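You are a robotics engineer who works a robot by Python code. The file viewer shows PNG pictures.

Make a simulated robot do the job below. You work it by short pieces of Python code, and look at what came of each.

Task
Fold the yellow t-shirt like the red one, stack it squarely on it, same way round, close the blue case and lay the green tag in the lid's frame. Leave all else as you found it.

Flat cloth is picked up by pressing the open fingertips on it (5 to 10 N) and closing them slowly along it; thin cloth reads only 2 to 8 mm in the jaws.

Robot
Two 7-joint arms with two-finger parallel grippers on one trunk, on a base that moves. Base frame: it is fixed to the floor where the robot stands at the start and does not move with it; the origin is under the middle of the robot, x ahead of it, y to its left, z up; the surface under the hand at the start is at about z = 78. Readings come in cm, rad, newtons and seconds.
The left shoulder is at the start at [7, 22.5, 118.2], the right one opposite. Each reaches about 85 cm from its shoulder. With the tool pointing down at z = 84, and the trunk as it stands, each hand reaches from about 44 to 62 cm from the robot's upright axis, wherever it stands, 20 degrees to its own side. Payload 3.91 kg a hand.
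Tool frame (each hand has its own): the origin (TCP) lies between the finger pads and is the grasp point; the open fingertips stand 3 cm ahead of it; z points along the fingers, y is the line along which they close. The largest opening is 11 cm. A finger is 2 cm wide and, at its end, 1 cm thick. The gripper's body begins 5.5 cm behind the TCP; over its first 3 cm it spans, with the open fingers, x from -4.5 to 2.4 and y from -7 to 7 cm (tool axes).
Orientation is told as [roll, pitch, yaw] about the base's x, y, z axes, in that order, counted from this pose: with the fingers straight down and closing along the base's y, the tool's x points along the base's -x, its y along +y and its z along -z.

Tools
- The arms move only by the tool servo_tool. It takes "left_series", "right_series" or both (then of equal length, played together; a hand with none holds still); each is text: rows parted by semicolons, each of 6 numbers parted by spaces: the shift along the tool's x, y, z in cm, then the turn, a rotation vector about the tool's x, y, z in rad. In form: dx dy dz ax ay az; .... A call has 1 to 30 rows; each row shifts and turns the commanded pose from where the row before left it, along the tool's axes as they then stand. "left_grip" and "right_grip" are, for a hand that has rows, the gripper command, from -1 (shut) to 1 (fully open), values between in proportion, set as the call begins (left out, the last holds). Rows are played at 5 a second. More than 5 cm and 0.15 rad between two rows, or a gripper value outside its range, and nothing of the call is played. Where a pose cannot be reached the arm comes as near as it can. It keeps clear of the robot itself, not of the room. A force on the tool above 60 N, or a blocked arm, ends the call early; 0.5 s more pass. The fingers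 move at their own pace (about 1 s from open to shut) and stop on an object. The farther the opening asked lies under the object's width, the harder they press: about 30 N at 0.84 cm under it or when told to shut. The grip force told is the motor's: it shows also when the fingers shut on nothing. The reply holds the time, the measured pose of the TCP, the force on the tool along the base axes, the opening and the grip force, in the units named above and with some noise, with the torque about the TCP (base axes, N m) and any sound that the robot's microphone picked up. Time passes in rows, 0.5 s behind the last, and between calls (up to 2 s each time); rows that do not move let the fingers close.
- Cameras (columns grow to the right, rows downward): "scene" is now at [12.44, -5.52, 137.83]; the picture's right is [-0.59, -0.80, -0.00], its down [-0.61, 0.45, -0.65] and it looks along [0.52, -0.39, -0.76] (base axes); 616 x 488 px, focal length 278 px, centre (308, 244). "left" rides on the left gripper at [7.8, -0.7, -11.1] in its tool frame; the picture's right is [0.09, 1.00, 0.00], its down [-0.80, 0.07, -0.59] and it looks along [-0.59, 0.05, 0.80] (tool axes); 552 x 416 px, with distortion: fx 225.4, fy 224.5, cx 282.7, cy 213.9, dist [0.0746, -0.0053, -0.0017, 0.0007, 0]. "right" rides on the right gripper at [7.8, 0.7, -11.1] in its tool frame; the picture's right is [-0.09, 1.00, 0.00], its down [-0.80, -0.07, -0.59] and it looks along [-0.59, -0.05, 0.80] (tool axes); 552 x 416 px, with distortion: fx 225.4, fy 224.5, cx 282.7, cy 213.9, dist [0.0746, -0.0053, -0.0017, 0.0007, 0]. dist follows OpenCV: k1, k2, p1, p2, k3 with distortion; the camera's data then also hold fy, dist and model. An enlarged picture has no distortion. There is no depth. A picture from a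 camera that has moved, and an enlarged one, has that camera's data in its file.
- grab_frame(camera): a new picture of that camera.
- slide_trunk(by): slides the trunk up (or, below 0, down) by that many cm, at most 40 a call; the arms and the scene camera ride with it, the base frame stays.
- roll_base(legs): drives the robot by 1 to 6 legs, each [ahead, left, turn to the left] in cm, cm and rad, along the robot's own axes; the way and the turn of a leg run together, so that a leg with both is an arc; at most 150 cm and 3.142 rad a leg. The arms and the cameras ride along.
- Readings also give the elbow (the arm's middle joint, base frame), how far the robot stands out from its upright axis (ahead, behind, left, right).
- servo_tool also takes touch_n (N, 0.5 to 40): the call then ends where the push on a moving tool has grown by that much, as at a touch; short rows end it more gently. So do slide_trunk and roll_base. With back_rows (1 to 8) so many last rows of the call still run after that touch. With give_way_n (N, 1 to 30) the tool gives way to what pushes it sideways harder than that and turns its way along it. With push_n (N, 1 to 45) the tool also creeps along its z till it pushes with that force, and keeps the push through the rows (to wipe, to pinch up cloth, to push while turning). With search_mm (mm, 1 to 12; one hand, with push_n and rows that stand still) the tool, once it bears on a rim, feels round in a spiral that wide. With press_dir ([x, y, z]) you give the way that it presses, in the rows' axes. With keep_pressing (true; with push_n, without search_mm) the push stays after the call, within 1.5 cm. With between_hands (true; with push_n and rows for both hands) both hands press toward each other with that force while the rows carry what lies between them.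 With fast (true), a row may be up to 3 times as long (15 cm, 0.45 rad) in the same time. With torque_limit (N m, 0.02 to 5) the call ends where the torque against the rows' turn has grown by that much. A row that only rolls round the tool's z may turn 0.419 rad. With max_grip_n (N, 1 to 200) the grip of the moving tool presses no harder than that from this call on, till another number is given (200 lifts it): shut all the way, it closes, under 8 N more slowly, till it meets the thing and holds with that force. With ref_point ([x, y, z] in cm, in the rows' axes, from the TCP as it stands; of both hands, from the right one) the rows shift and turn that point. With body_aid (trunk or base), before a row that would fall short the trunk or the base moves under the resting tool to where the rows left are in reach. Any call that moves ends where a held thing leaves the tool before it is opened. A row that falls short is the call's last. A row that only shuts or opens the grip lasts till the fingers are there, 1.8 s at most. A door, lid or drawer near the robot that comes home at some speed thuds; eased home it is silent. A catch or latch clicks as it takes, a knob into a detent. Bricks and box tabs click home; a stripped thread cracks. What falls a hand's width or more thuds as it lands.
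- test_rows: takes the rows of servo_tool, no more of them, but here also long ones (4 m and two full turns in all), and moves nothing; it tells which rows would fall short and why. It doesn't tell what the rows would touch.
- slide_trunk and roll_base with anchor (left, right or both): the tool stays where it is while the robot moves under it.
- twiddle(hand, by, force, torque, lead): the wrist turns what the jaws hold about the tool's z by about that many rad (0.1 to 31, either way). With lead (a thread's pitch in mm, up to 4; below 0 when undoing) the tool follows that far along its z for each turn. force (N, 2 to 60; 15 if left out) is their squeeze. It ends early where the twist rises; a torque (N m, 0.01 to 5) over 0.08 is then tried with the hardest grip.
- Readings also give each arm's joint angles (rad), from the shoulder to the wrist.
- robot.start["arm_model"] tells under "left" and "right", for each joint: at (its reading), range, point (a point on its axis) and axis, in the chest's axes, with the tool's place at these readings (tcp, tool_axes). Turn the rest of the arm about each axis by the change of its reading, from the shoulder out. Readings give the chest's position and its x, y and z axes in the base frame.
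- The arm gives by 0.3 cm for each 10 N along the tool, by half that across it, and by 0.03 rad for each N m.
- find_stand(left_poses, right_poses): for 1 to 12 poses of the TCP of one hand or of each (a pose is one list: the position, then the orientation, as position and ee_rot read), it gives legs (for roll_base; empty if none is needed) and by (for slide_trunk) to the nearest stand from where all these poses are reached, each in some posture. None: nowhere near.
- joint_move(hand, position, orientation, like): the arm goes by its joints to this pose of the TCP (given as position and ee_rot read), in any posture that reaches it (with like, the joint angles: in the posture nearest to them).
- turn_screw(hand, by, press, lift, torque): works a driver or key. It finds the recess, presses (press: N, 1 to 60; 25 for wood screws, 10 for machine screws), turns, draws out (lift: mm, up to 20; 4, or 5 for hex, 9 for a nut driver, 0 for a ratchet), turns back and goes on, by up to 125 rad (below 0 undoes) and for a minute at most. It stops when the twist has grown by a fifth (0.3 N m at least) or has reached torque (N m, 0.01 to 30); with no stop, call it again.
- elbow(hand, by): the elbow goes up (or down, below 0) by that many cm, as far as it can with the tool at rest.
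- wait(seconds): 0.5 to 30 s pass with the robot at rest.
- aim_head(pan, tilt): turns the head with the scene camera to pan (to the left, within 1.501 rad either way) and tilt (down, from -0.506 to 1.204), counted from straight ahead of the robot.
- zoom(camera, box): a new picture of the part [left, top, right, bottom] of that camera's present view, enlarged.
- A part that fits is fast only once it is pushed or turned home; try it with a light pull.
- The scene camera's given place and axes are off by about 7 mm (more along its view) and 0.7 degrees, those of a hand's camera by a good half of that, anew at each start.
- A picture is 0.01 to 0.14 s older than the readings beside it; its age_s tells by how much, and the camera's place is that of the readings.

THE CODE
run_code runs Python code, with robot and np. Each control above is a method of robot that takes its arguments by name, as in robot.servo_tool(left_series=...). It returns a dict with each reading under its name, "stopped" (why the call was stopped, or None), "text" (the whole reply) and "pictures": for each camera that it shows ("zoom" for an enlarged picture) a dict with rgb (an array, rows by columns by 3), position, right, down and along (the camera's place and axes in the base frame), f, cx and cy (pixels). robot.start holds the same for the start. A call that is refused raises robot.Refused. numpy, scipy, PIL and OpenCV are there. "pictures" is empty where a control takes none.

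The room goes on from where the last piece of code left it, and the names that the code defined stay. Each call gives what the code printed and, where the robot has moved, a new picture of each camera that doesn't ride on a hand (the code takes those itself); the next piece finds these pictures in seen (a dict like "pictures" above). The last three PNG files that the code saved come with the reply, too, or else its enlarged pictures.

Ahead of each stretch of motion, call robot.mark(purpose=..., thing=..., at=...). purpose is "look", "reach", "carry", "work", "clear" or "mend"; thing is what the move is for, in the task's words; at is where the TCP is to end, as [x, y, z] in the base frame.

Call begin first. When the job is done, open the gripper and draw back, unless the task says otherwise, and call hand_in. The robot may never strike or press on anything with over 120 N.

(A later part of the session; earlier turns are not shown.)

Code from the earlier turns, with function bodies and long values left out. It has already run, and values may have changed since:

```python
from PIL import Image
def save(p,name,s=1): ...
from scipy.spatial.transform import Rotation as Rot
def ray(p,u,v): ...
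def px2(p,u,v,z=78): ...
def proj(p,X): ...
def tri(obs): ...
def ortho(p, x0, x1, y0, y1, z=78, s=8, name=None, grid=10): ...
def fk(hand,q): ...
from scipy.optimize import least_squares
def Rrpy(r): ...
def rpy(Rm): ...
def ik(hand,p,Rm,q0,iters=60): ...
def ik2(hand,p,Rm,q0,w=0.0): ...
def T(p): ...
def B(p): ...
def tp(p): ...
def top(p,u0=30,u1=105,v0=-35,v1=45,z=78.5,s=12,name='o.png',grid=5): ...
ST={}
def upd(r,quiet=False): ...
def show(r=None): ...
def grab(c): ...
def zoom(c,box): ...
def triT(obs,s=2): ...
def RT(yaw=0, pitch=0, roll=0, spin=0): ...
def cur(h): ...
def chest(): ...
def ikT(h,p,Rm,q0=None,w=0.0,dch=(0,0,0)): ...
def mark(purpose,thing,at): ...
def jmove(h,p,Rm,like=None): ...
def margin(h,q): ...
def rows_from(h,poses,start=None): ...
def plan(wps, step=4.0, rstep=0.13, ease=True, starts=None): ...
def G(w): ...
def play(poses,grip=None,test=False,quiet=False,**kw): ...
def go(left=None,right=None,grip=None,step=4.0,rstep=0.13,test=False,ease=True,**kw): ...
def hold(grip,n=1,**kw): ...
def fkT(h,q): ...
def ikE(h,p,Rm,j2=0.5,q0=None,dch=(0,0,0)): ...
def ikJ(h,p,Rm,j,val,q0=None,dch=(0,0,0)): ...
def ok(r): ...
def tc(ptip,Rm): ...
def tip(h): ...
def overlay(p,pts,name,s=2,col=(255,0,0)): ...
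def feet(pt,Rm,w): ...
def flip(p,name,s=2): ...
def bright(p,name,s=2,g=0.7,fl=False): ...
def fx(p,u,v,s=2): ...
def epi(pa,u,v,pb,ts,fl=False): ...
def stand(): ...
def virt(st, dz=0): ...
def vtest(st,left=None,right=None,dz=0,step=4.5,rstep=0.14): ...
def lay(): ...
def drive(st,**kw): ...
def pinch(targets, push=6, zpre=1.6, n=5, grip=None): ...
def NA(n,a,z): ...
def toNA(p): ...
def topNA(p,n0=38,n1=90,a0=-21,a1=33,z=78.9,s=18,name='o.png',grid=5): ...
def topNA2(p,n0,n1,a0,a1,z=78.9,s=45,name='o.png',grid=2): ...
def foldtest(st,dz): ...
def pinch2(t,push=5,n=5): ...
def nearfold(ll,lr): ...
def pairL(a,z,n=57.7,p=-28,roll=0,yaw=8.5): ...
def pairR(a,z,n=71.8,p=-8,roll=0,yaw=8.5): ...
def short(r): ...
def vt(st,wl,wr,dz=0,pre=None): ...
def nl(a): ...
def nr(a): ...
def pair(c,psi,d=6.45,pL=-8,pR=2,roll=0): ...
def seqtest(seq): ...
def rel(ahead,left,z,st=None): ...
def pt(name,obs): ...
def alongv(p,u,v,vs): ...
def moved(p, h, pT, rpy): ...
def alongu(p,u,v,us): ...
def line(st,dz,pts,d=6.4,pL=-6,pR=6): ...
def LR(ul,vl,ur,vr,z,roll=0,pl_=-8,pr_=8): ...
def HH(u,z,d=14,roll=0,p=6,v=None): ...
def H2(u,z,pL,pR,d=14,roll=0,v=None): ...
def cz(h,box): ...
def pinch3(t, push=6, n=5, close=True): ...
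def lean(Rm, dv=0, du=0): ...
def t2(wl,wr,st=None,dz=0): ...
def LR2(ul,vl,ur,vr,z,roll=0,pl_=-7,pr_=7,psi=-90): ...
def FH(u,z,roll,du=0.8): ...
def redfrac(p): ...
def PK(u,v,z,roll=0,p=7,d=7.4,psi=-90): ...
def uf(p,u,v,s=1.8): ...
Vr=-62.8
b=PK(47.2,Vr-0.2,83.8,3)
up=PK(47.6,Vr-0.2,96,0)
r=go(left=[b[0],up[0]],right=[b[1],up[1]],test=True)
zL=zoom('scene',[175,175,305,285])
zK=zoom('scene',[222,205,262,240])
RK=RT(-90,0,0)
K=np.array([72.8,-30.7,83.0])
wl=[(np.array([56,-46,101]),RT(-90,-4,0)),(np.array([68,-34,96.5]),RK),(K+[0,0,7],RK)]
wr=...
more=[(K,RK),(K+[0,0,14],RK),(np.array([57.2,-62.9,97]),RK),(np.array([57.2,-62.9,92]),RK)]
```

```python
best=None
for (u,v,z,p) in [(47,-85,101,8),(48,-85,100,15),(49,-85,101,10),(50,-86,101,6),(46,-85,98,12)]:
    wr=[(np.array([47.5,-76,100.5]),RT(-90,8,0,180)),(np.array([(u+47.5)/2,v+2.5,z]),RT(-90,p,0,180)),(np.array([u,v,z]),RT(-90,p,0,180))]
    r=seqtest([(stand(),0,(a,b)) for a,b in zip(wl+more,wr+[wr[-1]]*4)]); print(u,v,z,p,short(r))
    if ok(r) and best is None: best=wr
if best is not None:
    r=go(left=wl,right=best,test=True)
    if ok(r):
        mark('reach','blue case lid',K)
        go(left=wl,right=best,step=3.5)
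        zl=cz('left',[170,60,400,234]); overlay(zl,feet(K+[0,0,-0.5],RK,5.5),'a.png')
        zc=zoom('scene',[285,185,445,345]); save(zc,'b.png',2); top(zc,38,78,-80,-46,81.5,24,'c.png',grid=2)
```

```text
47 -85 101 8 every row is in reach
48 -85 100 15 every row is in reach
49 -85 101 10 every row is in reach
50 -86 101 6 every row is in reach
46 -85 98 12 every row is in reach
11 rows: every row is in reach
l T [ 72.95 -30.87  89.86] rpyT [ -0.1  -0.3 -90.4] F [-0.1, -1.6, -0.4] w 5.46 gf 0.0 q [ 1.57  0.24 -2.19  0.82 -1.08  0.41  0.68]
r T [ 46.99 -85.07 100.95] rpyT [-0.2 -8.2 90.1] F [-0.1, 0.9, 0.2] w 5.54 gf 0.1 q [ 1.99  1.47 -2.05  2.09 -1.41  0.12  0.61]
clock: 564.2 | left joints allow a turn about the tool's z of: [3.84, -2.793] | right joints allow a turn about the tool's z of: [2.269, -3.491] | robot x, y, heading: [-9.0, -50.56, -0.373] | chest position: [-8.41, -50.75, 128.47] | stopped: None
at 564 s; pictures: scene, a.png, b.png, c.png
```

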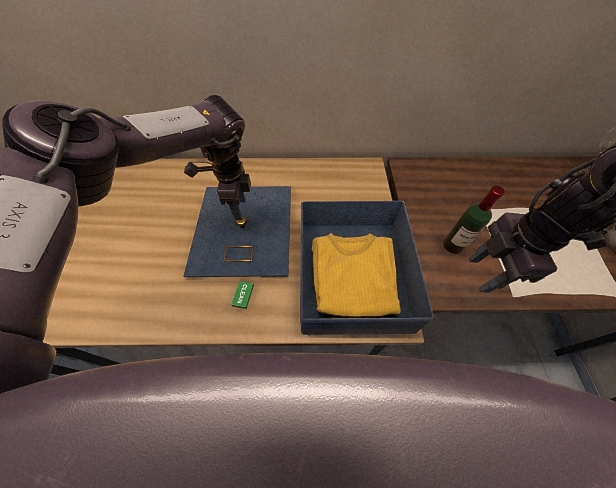

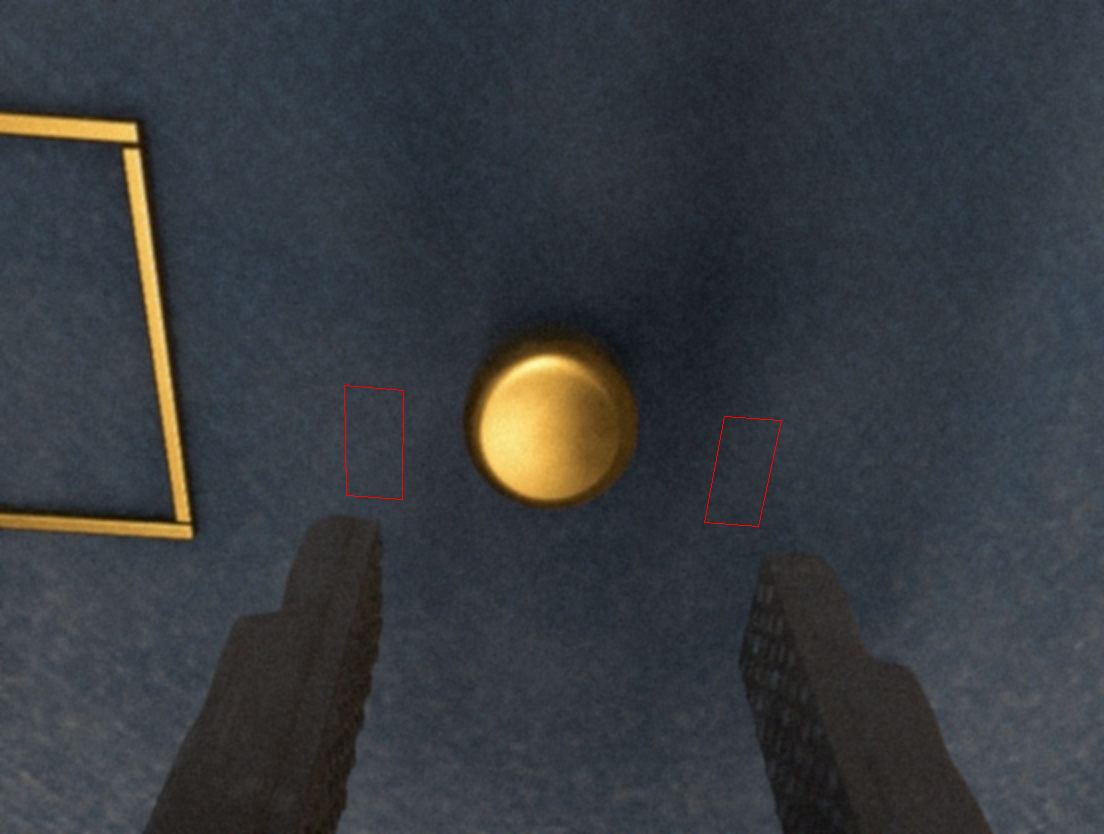

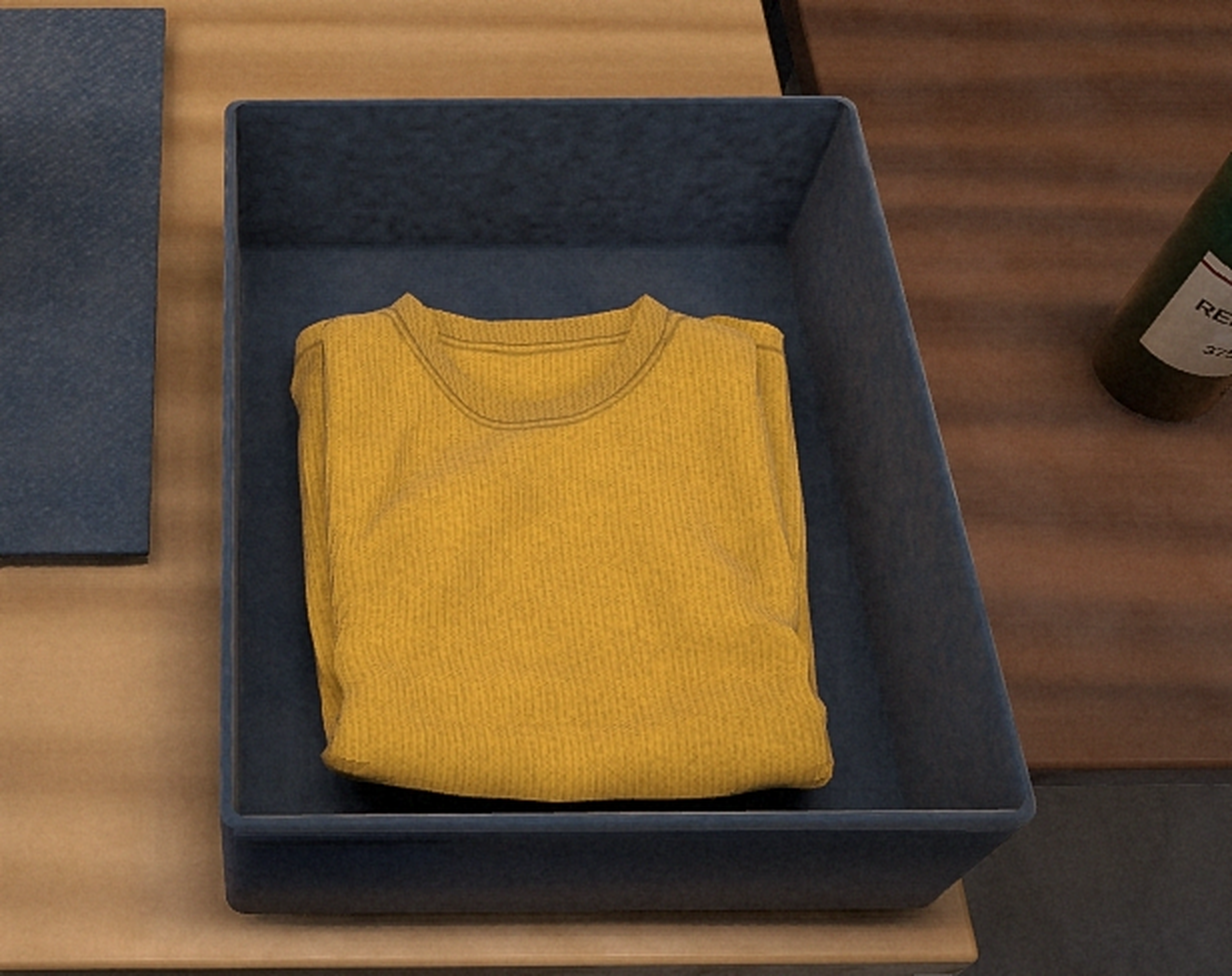

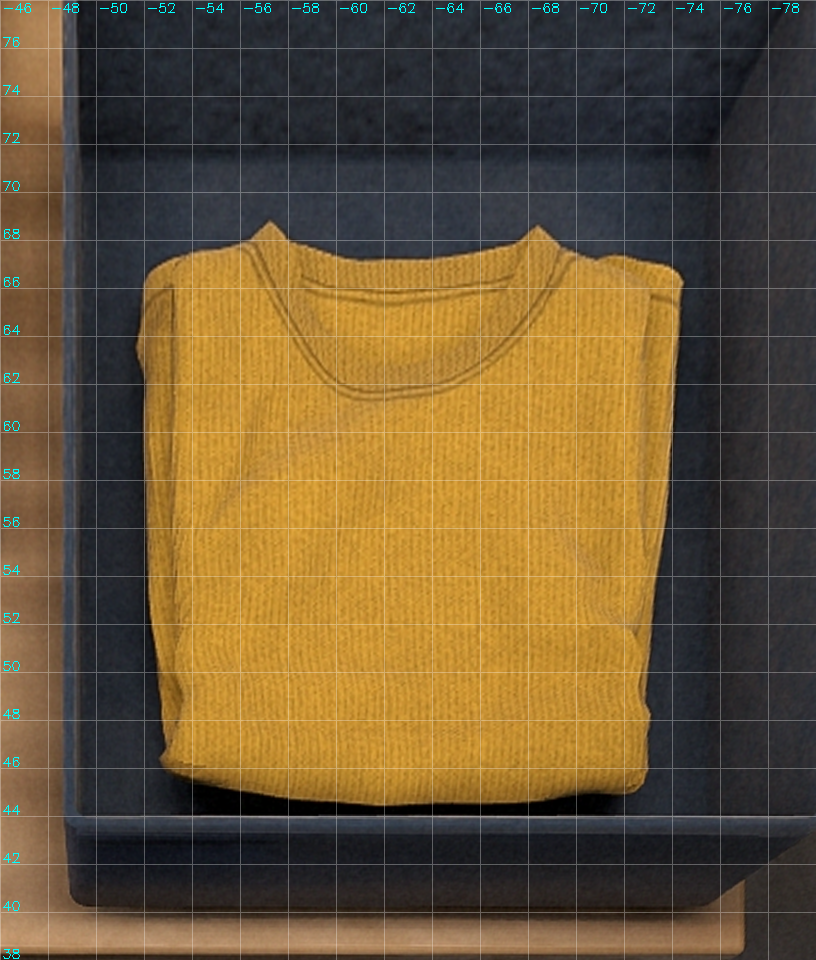

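```python
pt('knob top',[(zK,586,405),(zl,551,429)])
print('knob by left cam',[px2(tp(zl),551/2,429/2,z).round(2) for z in (82.0,82.5,83)])
zr=cz('right',[0,0,552,416]); save(zr,'a.png',2)
for z in (88.8,89.2,89.6):
    P=np.array([px2(tp(zc),a/2,b/2,z)[:2] for a,b in [(224,100),(858,96),(1040,822),(219,829)]]); print(z,P.round(2).tolist(),P.mean(0).round(2))
zL=zoom('scene',[175,175,305,285]); save(zL,'b.png',2)
top(zr,36,78,-82,-46,89.2,24,'c.png',grid=2)
```

```text
knob top [ 72.97 -30.83  81.88] [0.51, 0.51]
knob by left cam [array([ 72.63, -30.37,  82.  ]), array([ 72.61, -30.17,  82.5 ]), array([ 72.59, -29.98,  83.  ])]
88.8 [[74.27, -48.82], [74.26, -77.38], [41.2, -77.25], [41.19, -48.86]] [ 57.73 -63.08]
89.2 [[73.92, -48.84], [73.91, -77.2], [41.08, -77.06], [41.06, -48.87]] [ 57.49 -62.99]
89.6 [[73.57, -48.85], [73.56, -77.01], [40.95, -76.88], [40.94, -48.88]] [ 57.26 -62.9 ]
at 564 s; pictures: a.png, b.png, c.png
```

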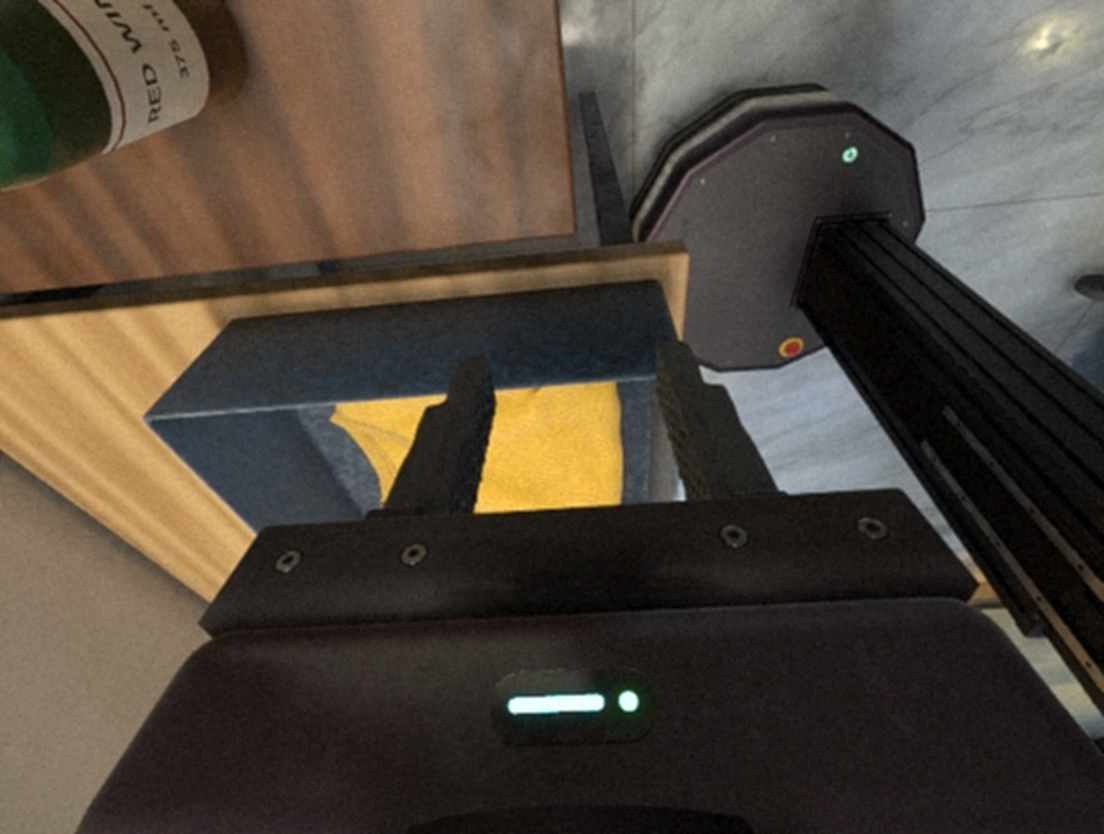

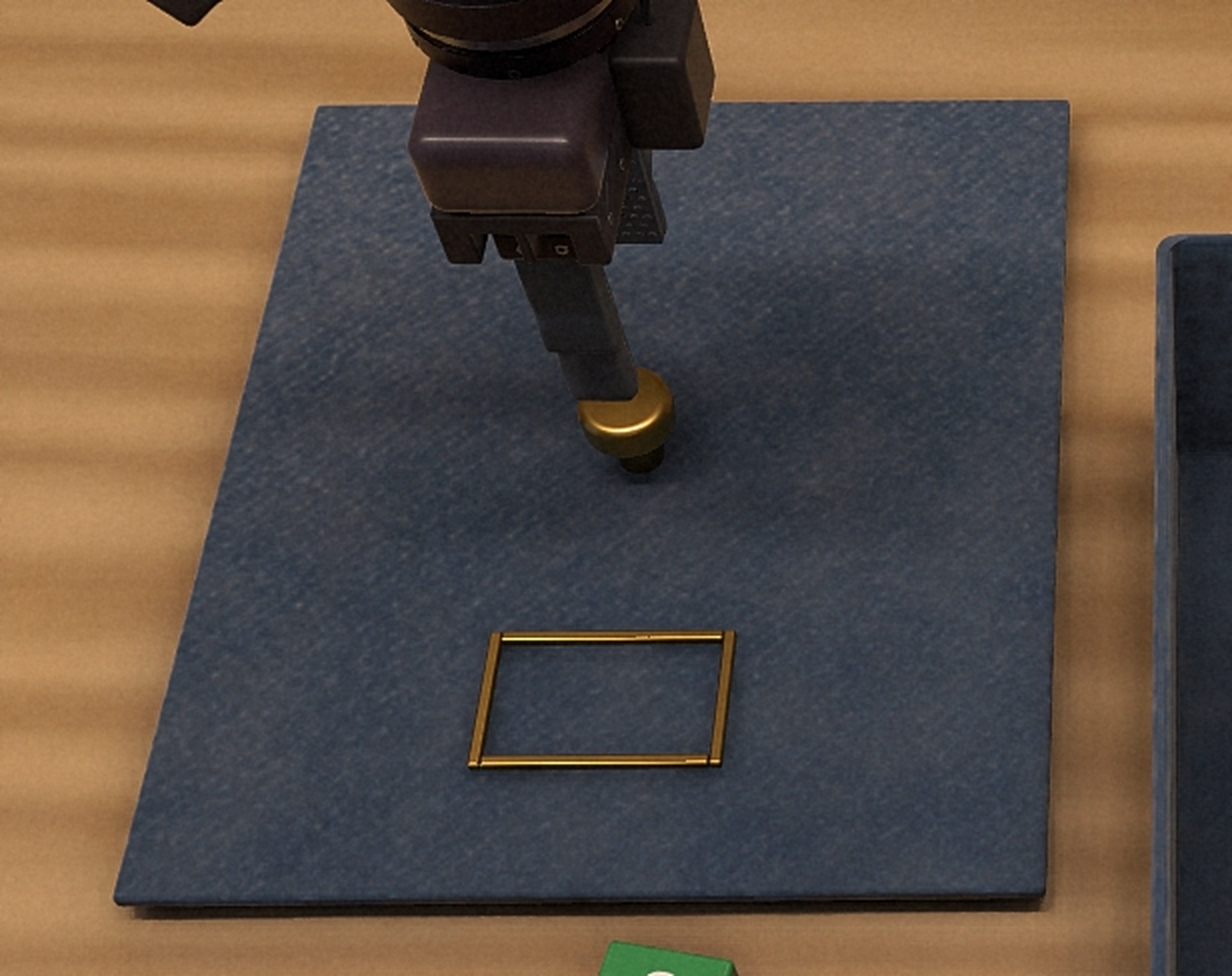

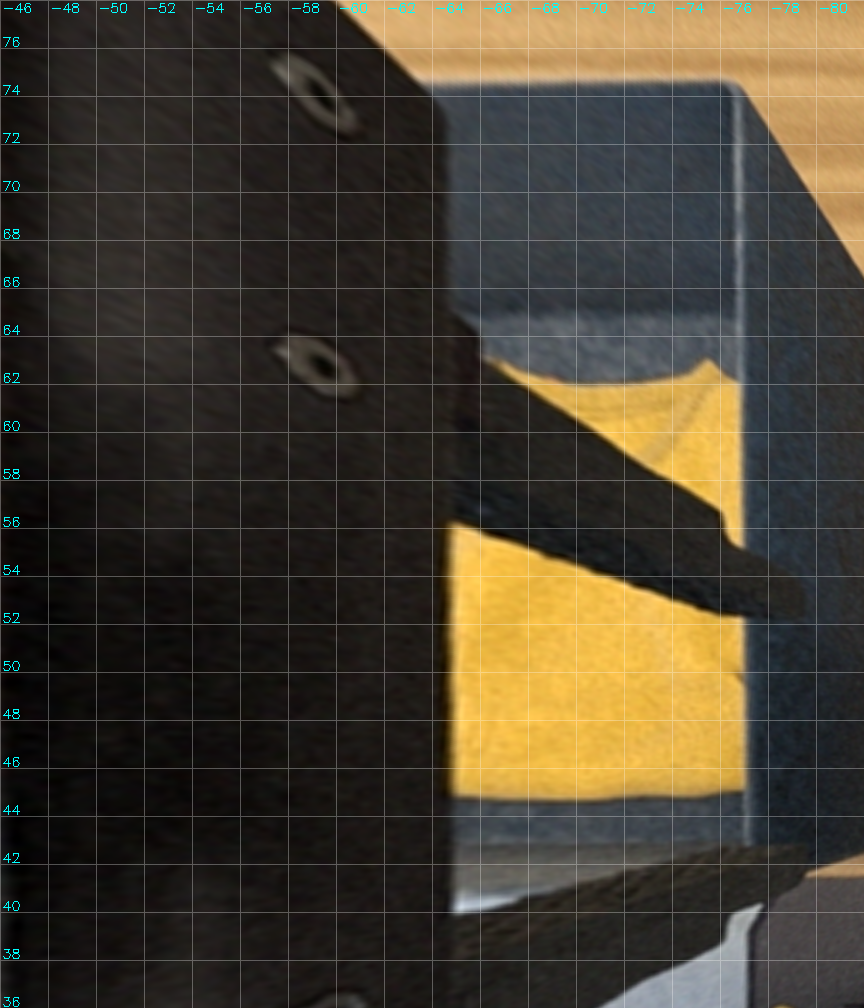

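```python
print(tip('left'))
print('near finger',alongu(zL,608,399,[69.3,69.6]))
print('far finger',alongu(zL,636,242,[75.7]))
print('knob',[px2(tp(zK),586/2,405/2,z).round(2) for z in (82.0,82.5,83)])
P=np.array([px2(tp(zL),a/2,b/2,79.3)[:2] for a,b in [(317,106),(1069,100),(1046,893),(114,900)]]); print(P.round(2),P.mean(0))
zl2=cz('left',[0,0,552,416]); top(zl2,52,94,-42,-18,79.3,24,'a.png',grid=2)
```

```text
[ 72.95 -30.88  86.86]
near finger [(69.3, [-32.2, 87.1]), (69.6, [-32.1, 86.7])]
far finger [(75.7, [-32.2, 87.0])]
knob [array([ 73.33, -31.17,  82.  ]), array([ 72.94, -31.32,  82.5 ]), array([ 72.55, -31.47,  83.  ])]
[[ 89.19 -17.18]
 [ 89.25 -45.29]
 [ 56.41 -45.41]
 [ 56.41 -17.22]] [ 72.81 -31.28]
at 564 s; pictures: a.png
```

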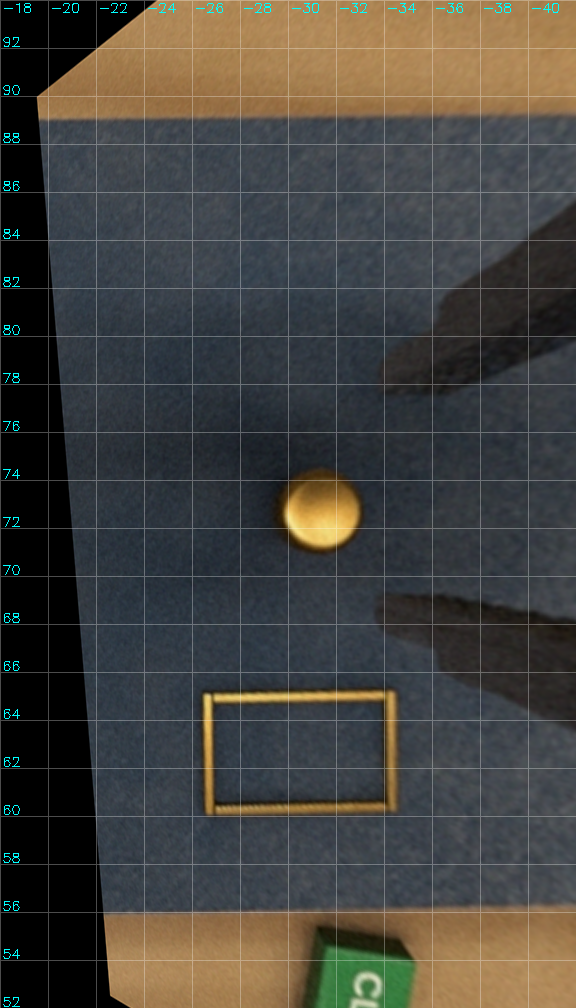

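```python
K=np.array([72.65,-30.1,82.9])
r=go(left=[(K+[0,0,3.5],RK),(K,RK)],test=True,step=2)
if ok(r):
    mark('reach','blue case lid',K)
    go(left=[(K+[0,0,3.5],RK),(K,RK)],step=1.8)
    hold({'left':0},3,max_grip_n=200)
    zl=cz('left',[0,0,552,416]); save(zl,'a.png',2)
    zL=zoom('scene',[175,175,305,285]); save(zL,'b.png',2)
```

```text
5 rows: every row is in reach
l T [ 72.57 -30.06  82.85] rpyT [ -0.3   0.3 -89.8] F [0.3, -1.0, 1.3] w 5.46 gf 0.1 q [ 1.4   0.16 -2.24  0.62 -0.99  0.43  0.65]
r T [ 47.05 -85.05 100.94] rpyT [-0.2 -8.2 90.1] F [0.7, 1.2, 1.1] w 5.54 gf 0.1 q [ 1.99  1.47 -2.05  2.09 -1.41  0.12  0.61]
clock: 566.4 | left joints allow a turn about the tool's z of: [3.84, -2.967] | robot x, y, heading: [-9.0, -50.56, -0.373] | chest position: [-8.38, -50.76, 128.47] | stopped: None
l T [ 72.58 -30.04  82.88] rpyT [ -0.4   0.  -89.8] F [0.1, -1.8, 1.3] w 3.09 gf 29.9 q [ 1.4   0.16 -2.24  0.61 -0.99  0.44  0.65]
r T [ 47.05 -85.07 100.94] rpyT [-0.2 -8.2 90.1] F [0.7, 1.1, 1.2] w 5.54 gf 0.0 q [ 1.99  1.47 -2.05  2.09 -1.41  0.12  0.61]
clock: 567.7 | left joints allow a turn about the tool's z of: [3.84, -2.967] | robot x, y, heading: [-9.0, -50.56, -0.373] | chest position: [-8.39, -50.77, 128.47] | stopped: None
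at 568 s; pictures: scene, a.png, b.png
```

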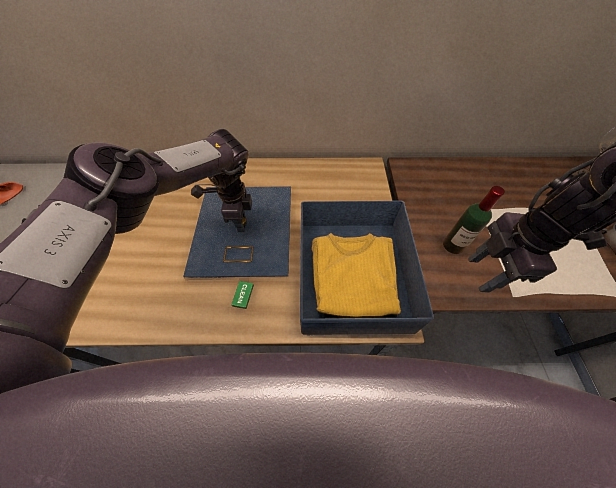

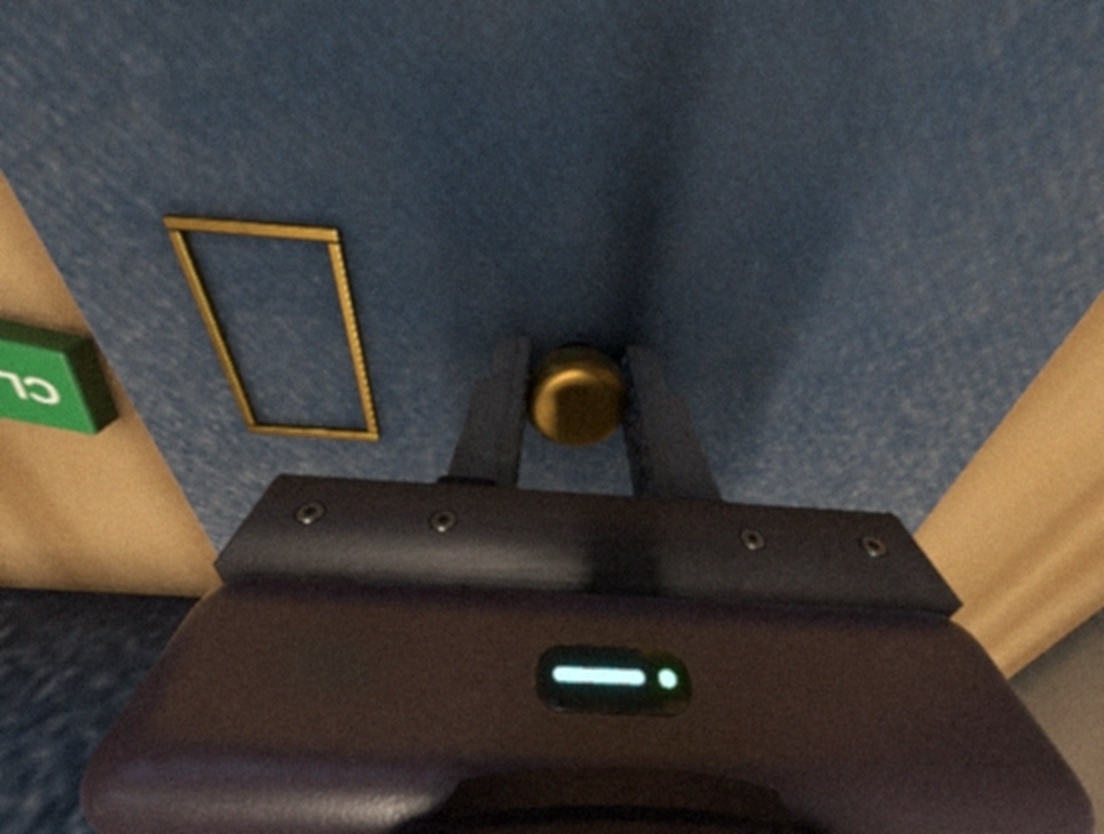

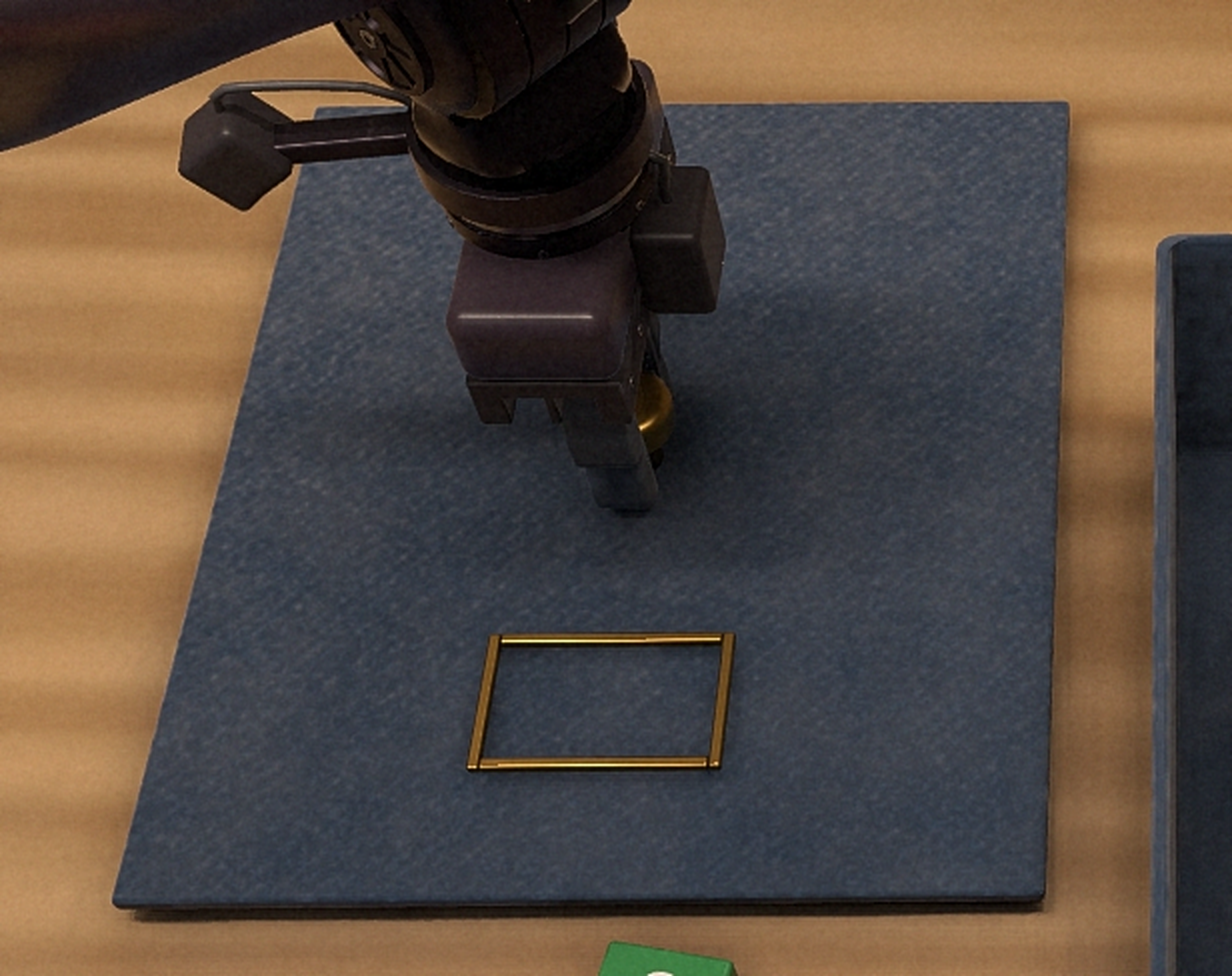

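```python
RG=cur('left')[1]; K0=cur('left')[0]
C=np.array([57.25,-62.1,96.0])
wl=[(K0+[-0.3,0.2,5],RG),(K0+[-2,-0.5,12.5],RG),(K0+[-6,-8,15.5],RG),(C+[2,6,2.2],RG),(C,RG)]
r=go(left=wl,test=True,step=2.5)
if ok(r):
    mark('carry','blue case lid',C+[0,0,-2.7])
    go(left=wl,step=2.5)
    zc=zoom('scene',[285,180,450,345]); save(zc,'a.png',2)
    zr=cz('right',[50,110,380,290]); bright(zr,'b.png',2,0.7,True)
    zl=cz('left',[0,0,552,416]); bright(zl,'c.png',1.8,0.8,True)
```

```text
21 rows: every row is in reach
l T [ 57.22 -62.16  95.84] rpyT [ -0.4   0.1 -89.8] F [-0.4, -0.7, -2.9] w 3.09 gf 30.0 q [ 1.68 -0.23 -1.96  1.13 -1.24  0.27  1.39]
r T [ 47.05 -85.08 100.93] rpyT [-0.2 -8.2 90.1] F [-0.9, 1.3, 0.6] w 5.54 gf 0.0 q [ 2.    1.46 -2.05  2.09 -1.41  0.12  0.61]
clock: 573.0 | left joints allow a turn about the tool's z of: [1.745, -1.745] | robot x, y, heading: [-9.0, -50.56, -0.373] | chest position: [-8.47, -50.91, 128.25] | stopped: None
at 573 s; pictures: scene, a.png, b.png, c.png
```

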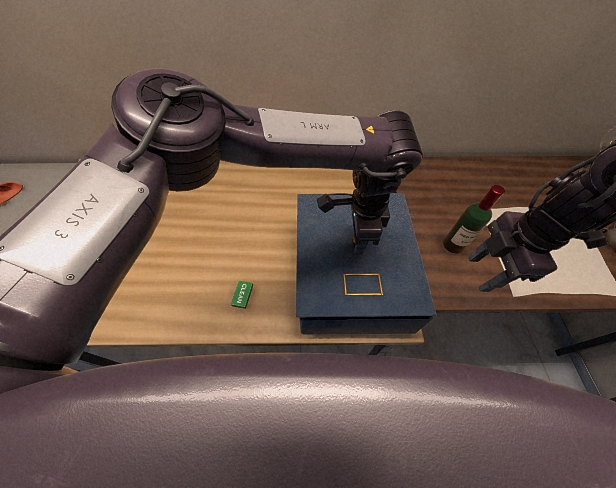

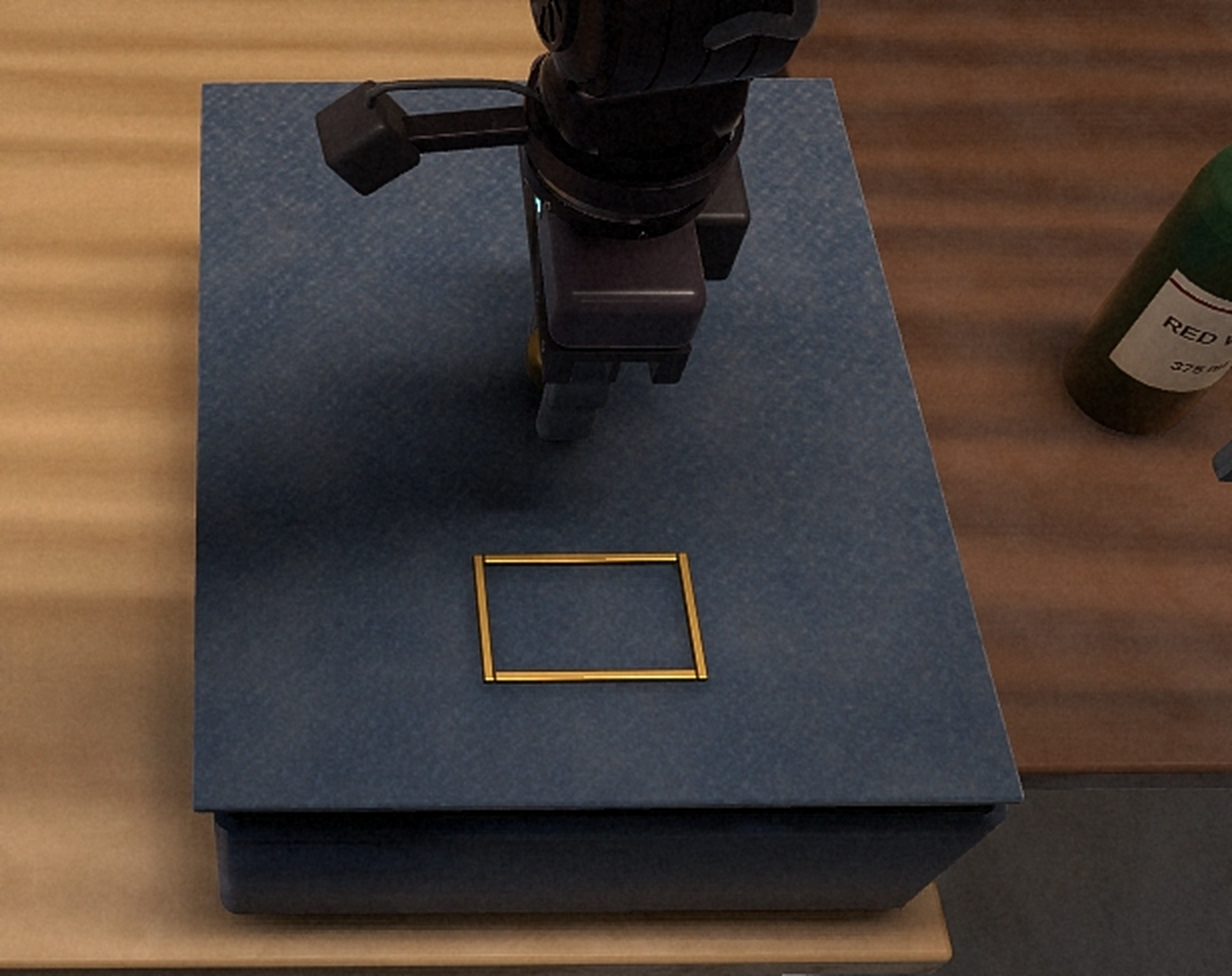

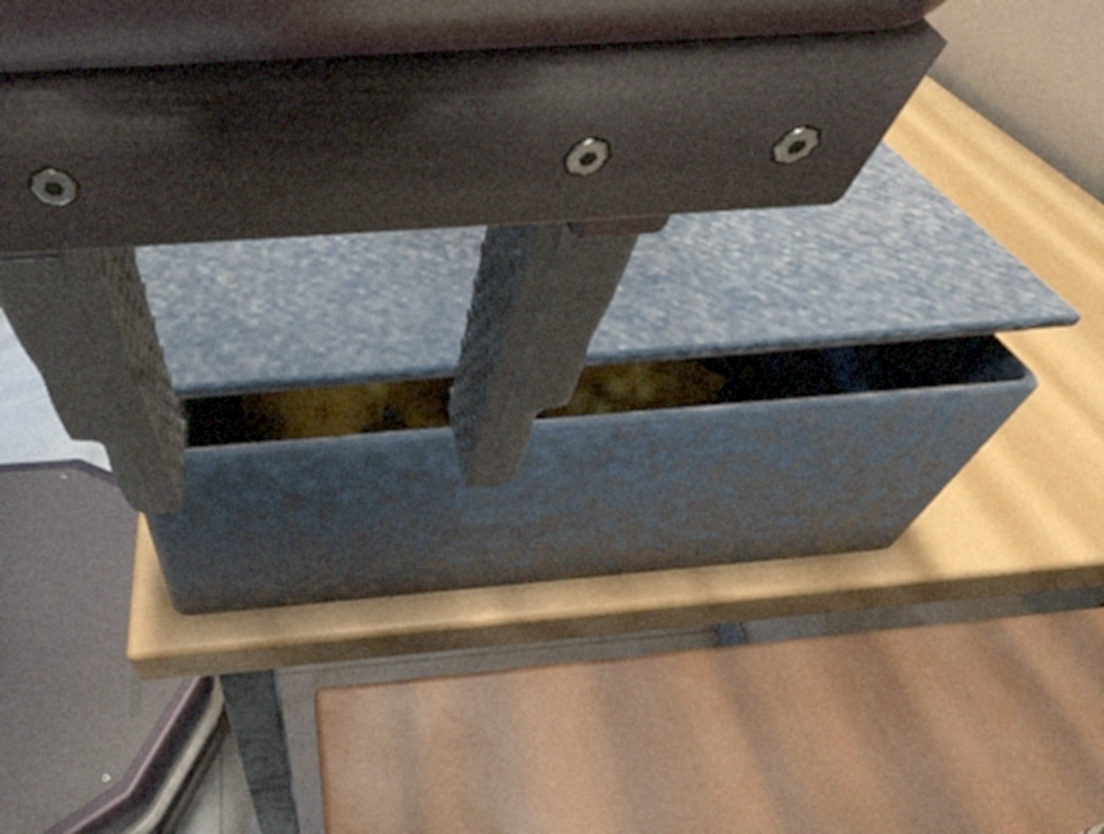

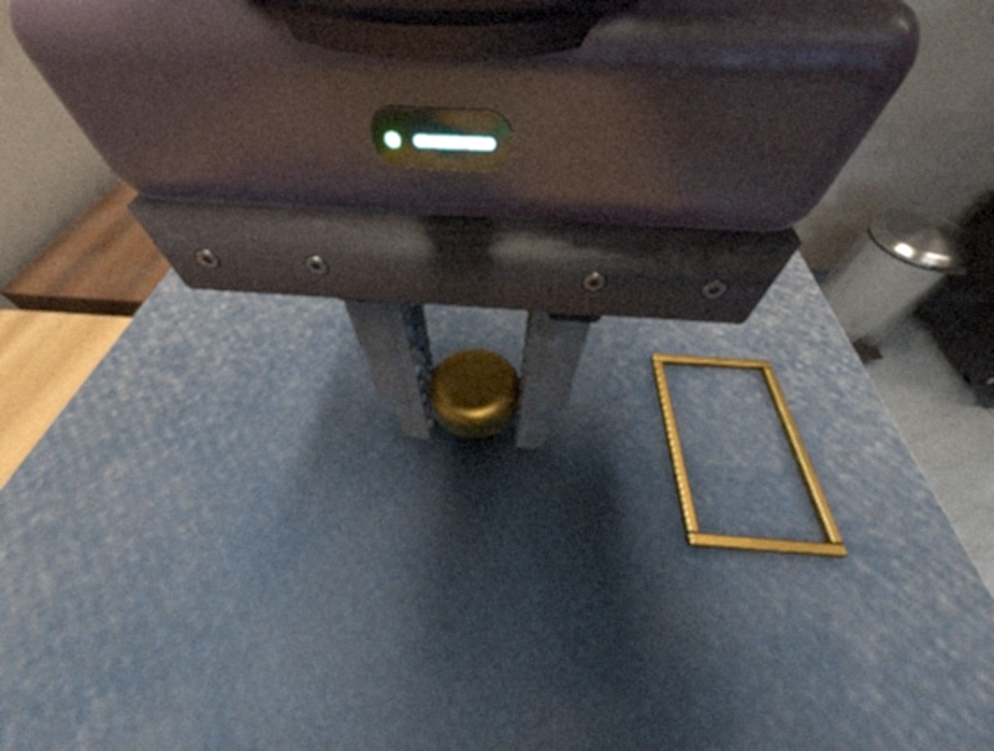

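```python
def fitrect(p,px,L=32.84,W=28.15,z0=92,tilt=True):
    P0=np.array([[L/2,W/2,0],[L/2,-W/2,0],[-L/2,-W/2,0],[-L/2,W/2,0]])
    def res(x):
        Rm=Rot.from_euler('xyz',[x[3]*tilt,x[4]*tilt,x[5]],degrees=True).as_matrix()
        return np.r_[(proj(tp(p),P0@Rm.T+x[:3])*2-np.array(px)).ravel(),0.01*x[3:5]]
    s=least_squares(res,[57,-62,z0,0,0,0]); return s.x.round(2),np.abs(s.fun).max().round(1)
lidpx=[(202,84),(833,77),(1024,797),(193,805)]
print(fitrect(zc,lidpx),fitrect(zc,lidpx,tilt=False))
for z in (92.0,92.3):
    P=np.array([px2(tp(zc),a/2,b/2,z)[:2] for a,b in lidpx]); print(z,P.round(2).tolist(),P.mean(0).round(2))
print('rim near corners now',[px2(tp(zc),a/2,b/2,89.2).round(2) for a,b in [(214,818),(1006,812)]])
print('foot corners',[px2(tp(zc),a/2,b/2,78.3).round(2) for a,b in [(225,912),(905,907)]])
za=zoom('scene',[290,295,330,335]); bright(za,'a.png',1.6,0.6)
zb=zoom('scene',[405,295,445,335]); bright(zb,'b.png',1.6,0.6)
zf=cz('right',[50,180,130,240]); bright(zf,'c.png',1.8,0.7,True)
```

```text
(array([ 57.55, -62.31,  91.94,  -0.06,   0.25,   0.13]), np.float64(0.6)) (array([ 57.57, -62.33,  91.9 ,   0.  ,   0.  ,   0.16]), np.float64(1.3))
92.0 [[73.78, -48.19], [73.91, -76.31], [41.15, -76.44], [41.12, -48.29]] [ 57.49 -62.31]
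92.3 [[73.51, -48.2], [73.64, -76.17], [41.05, -76.29], [41.02, -48.3]] [ 57.3  -62.24]
rim near corners now [array([ 41.56, -48.92,  89.2 ]), array([ 41.53, -76.98,  89.2 ])]
foot corners [array([ 41.12, -49.06,  78.3 ]), array([ 41.09, -76.85,  78.3 ])]
at 573 s; pictures: a.png, b.png, c.png
```

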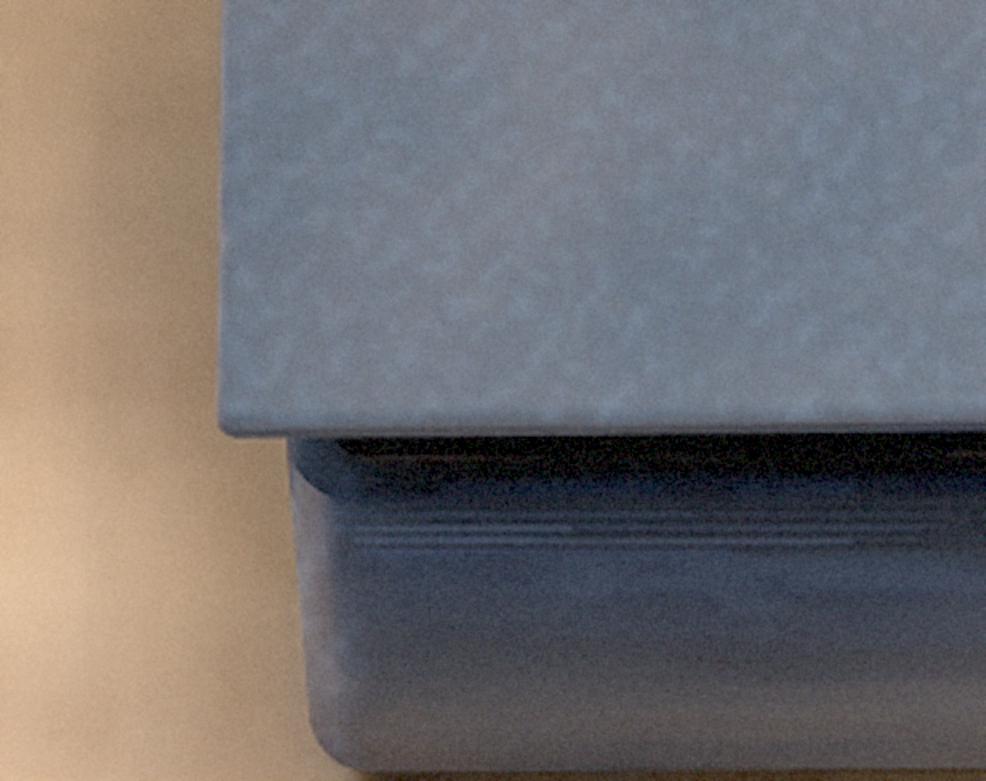

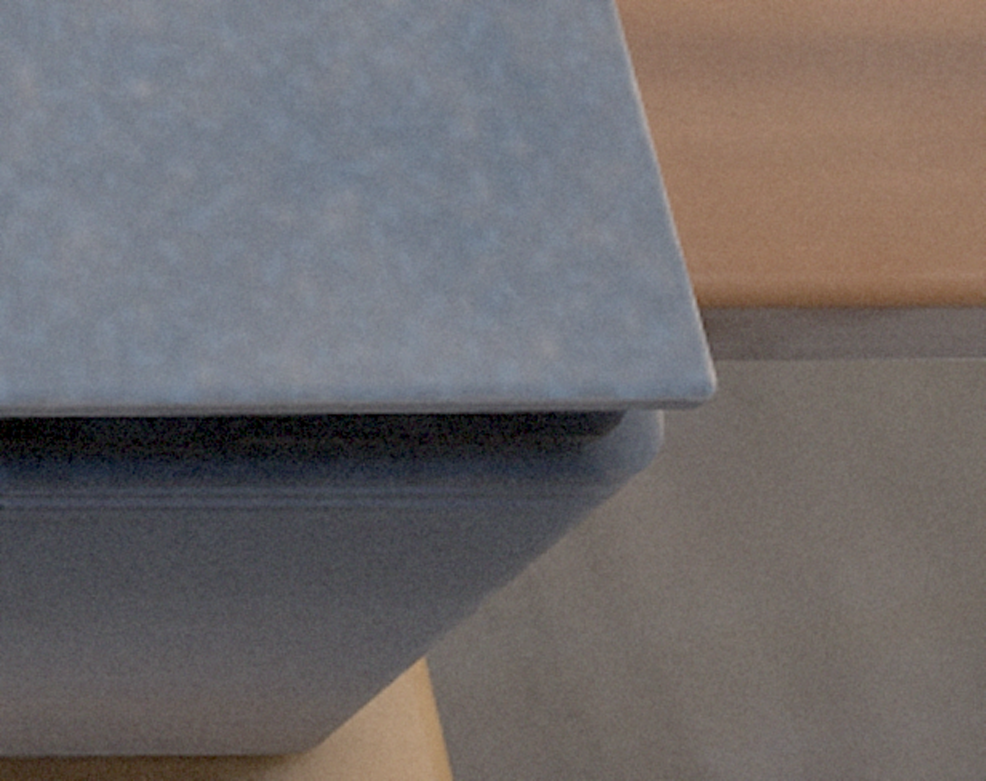

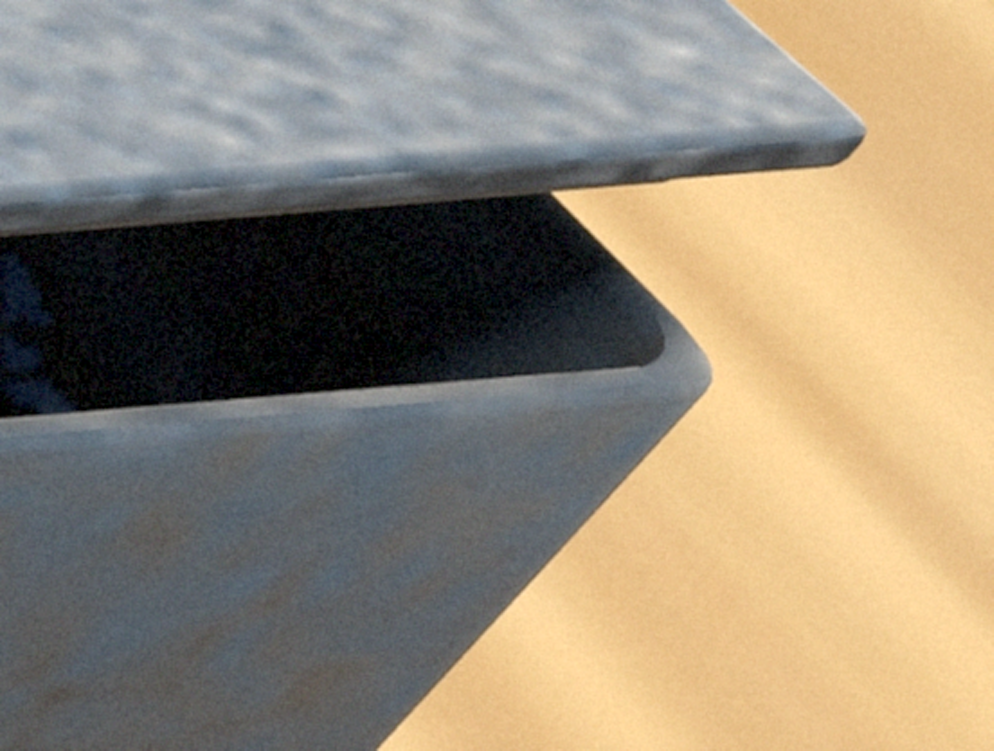

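```python
p,Rm=cur('left'); RS=Rot.from_euler('z',np.radians(-0.2)).as_matrix()@Rm
C1=p+[-0.05,-0.68,0]
mark('work','blue case lid',[C1[0],C1[1],93.3])
go(left=[(C1+[0,0,-1.0],RS)],step=1.0,quiet=True)
print(cur('left')[0],ST['left_wrist_force'])
go(left=[(np.array([C1[0],C1[1],92.5]),RS)],step=0.25,ease=False,touch_n=6)
zc=zoom('scene',[285,180,450,345]); bright(zc,'a.png',2,0.8)
zr=cz('right',[50,110,380,290]); bright(zr,'b.png',2,0.7,True)
zf=cz('right',[50,180,130,240]); bright(zf,'c.png',1.8,0.7,True)
```

```text
[ 57.17 -62.88  94.9 ] [-1.0, -0.5, -2.6]
l T [ 57.22 -62.91  93.58] rpyT [ -0.3   0.1 -89.9] F [-1.5, -1.9, -1.0] w 3.09 gf 29.6 q [ 1.63 -0.27 -1.98  1.06 -1.22  0.26  1.38]
r T [ 47.06 -85.07 100.92] rpyT [-0.2 -8.2 90.1] F [-0.7, 2.3, 0.8] w 5.54 gf 0.1 q [ 2.    1.46 -2.05  2.09 -1.41  0.12  0.61]
clock: 576.0 | left joints allow a turn about the tool's z of: [1.571, -1.745] | robot x, y, heading: [-9.0, -50.56, -0.373] | chest position: [-8.47, -50.92, 128.23] | stopped in row 9 (left hand): the force on the tool changed by as much as was asked; the commanded pose now lies on the row's line, as far along as the tool got | stopped: stopped in row 9 (left hand): the force on the tool changed by as much as was asked; the commanded pose now lies on the row's line, as far along as the tool got
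at 576 s; pictures: scene, a.png, b.png, c.png
```

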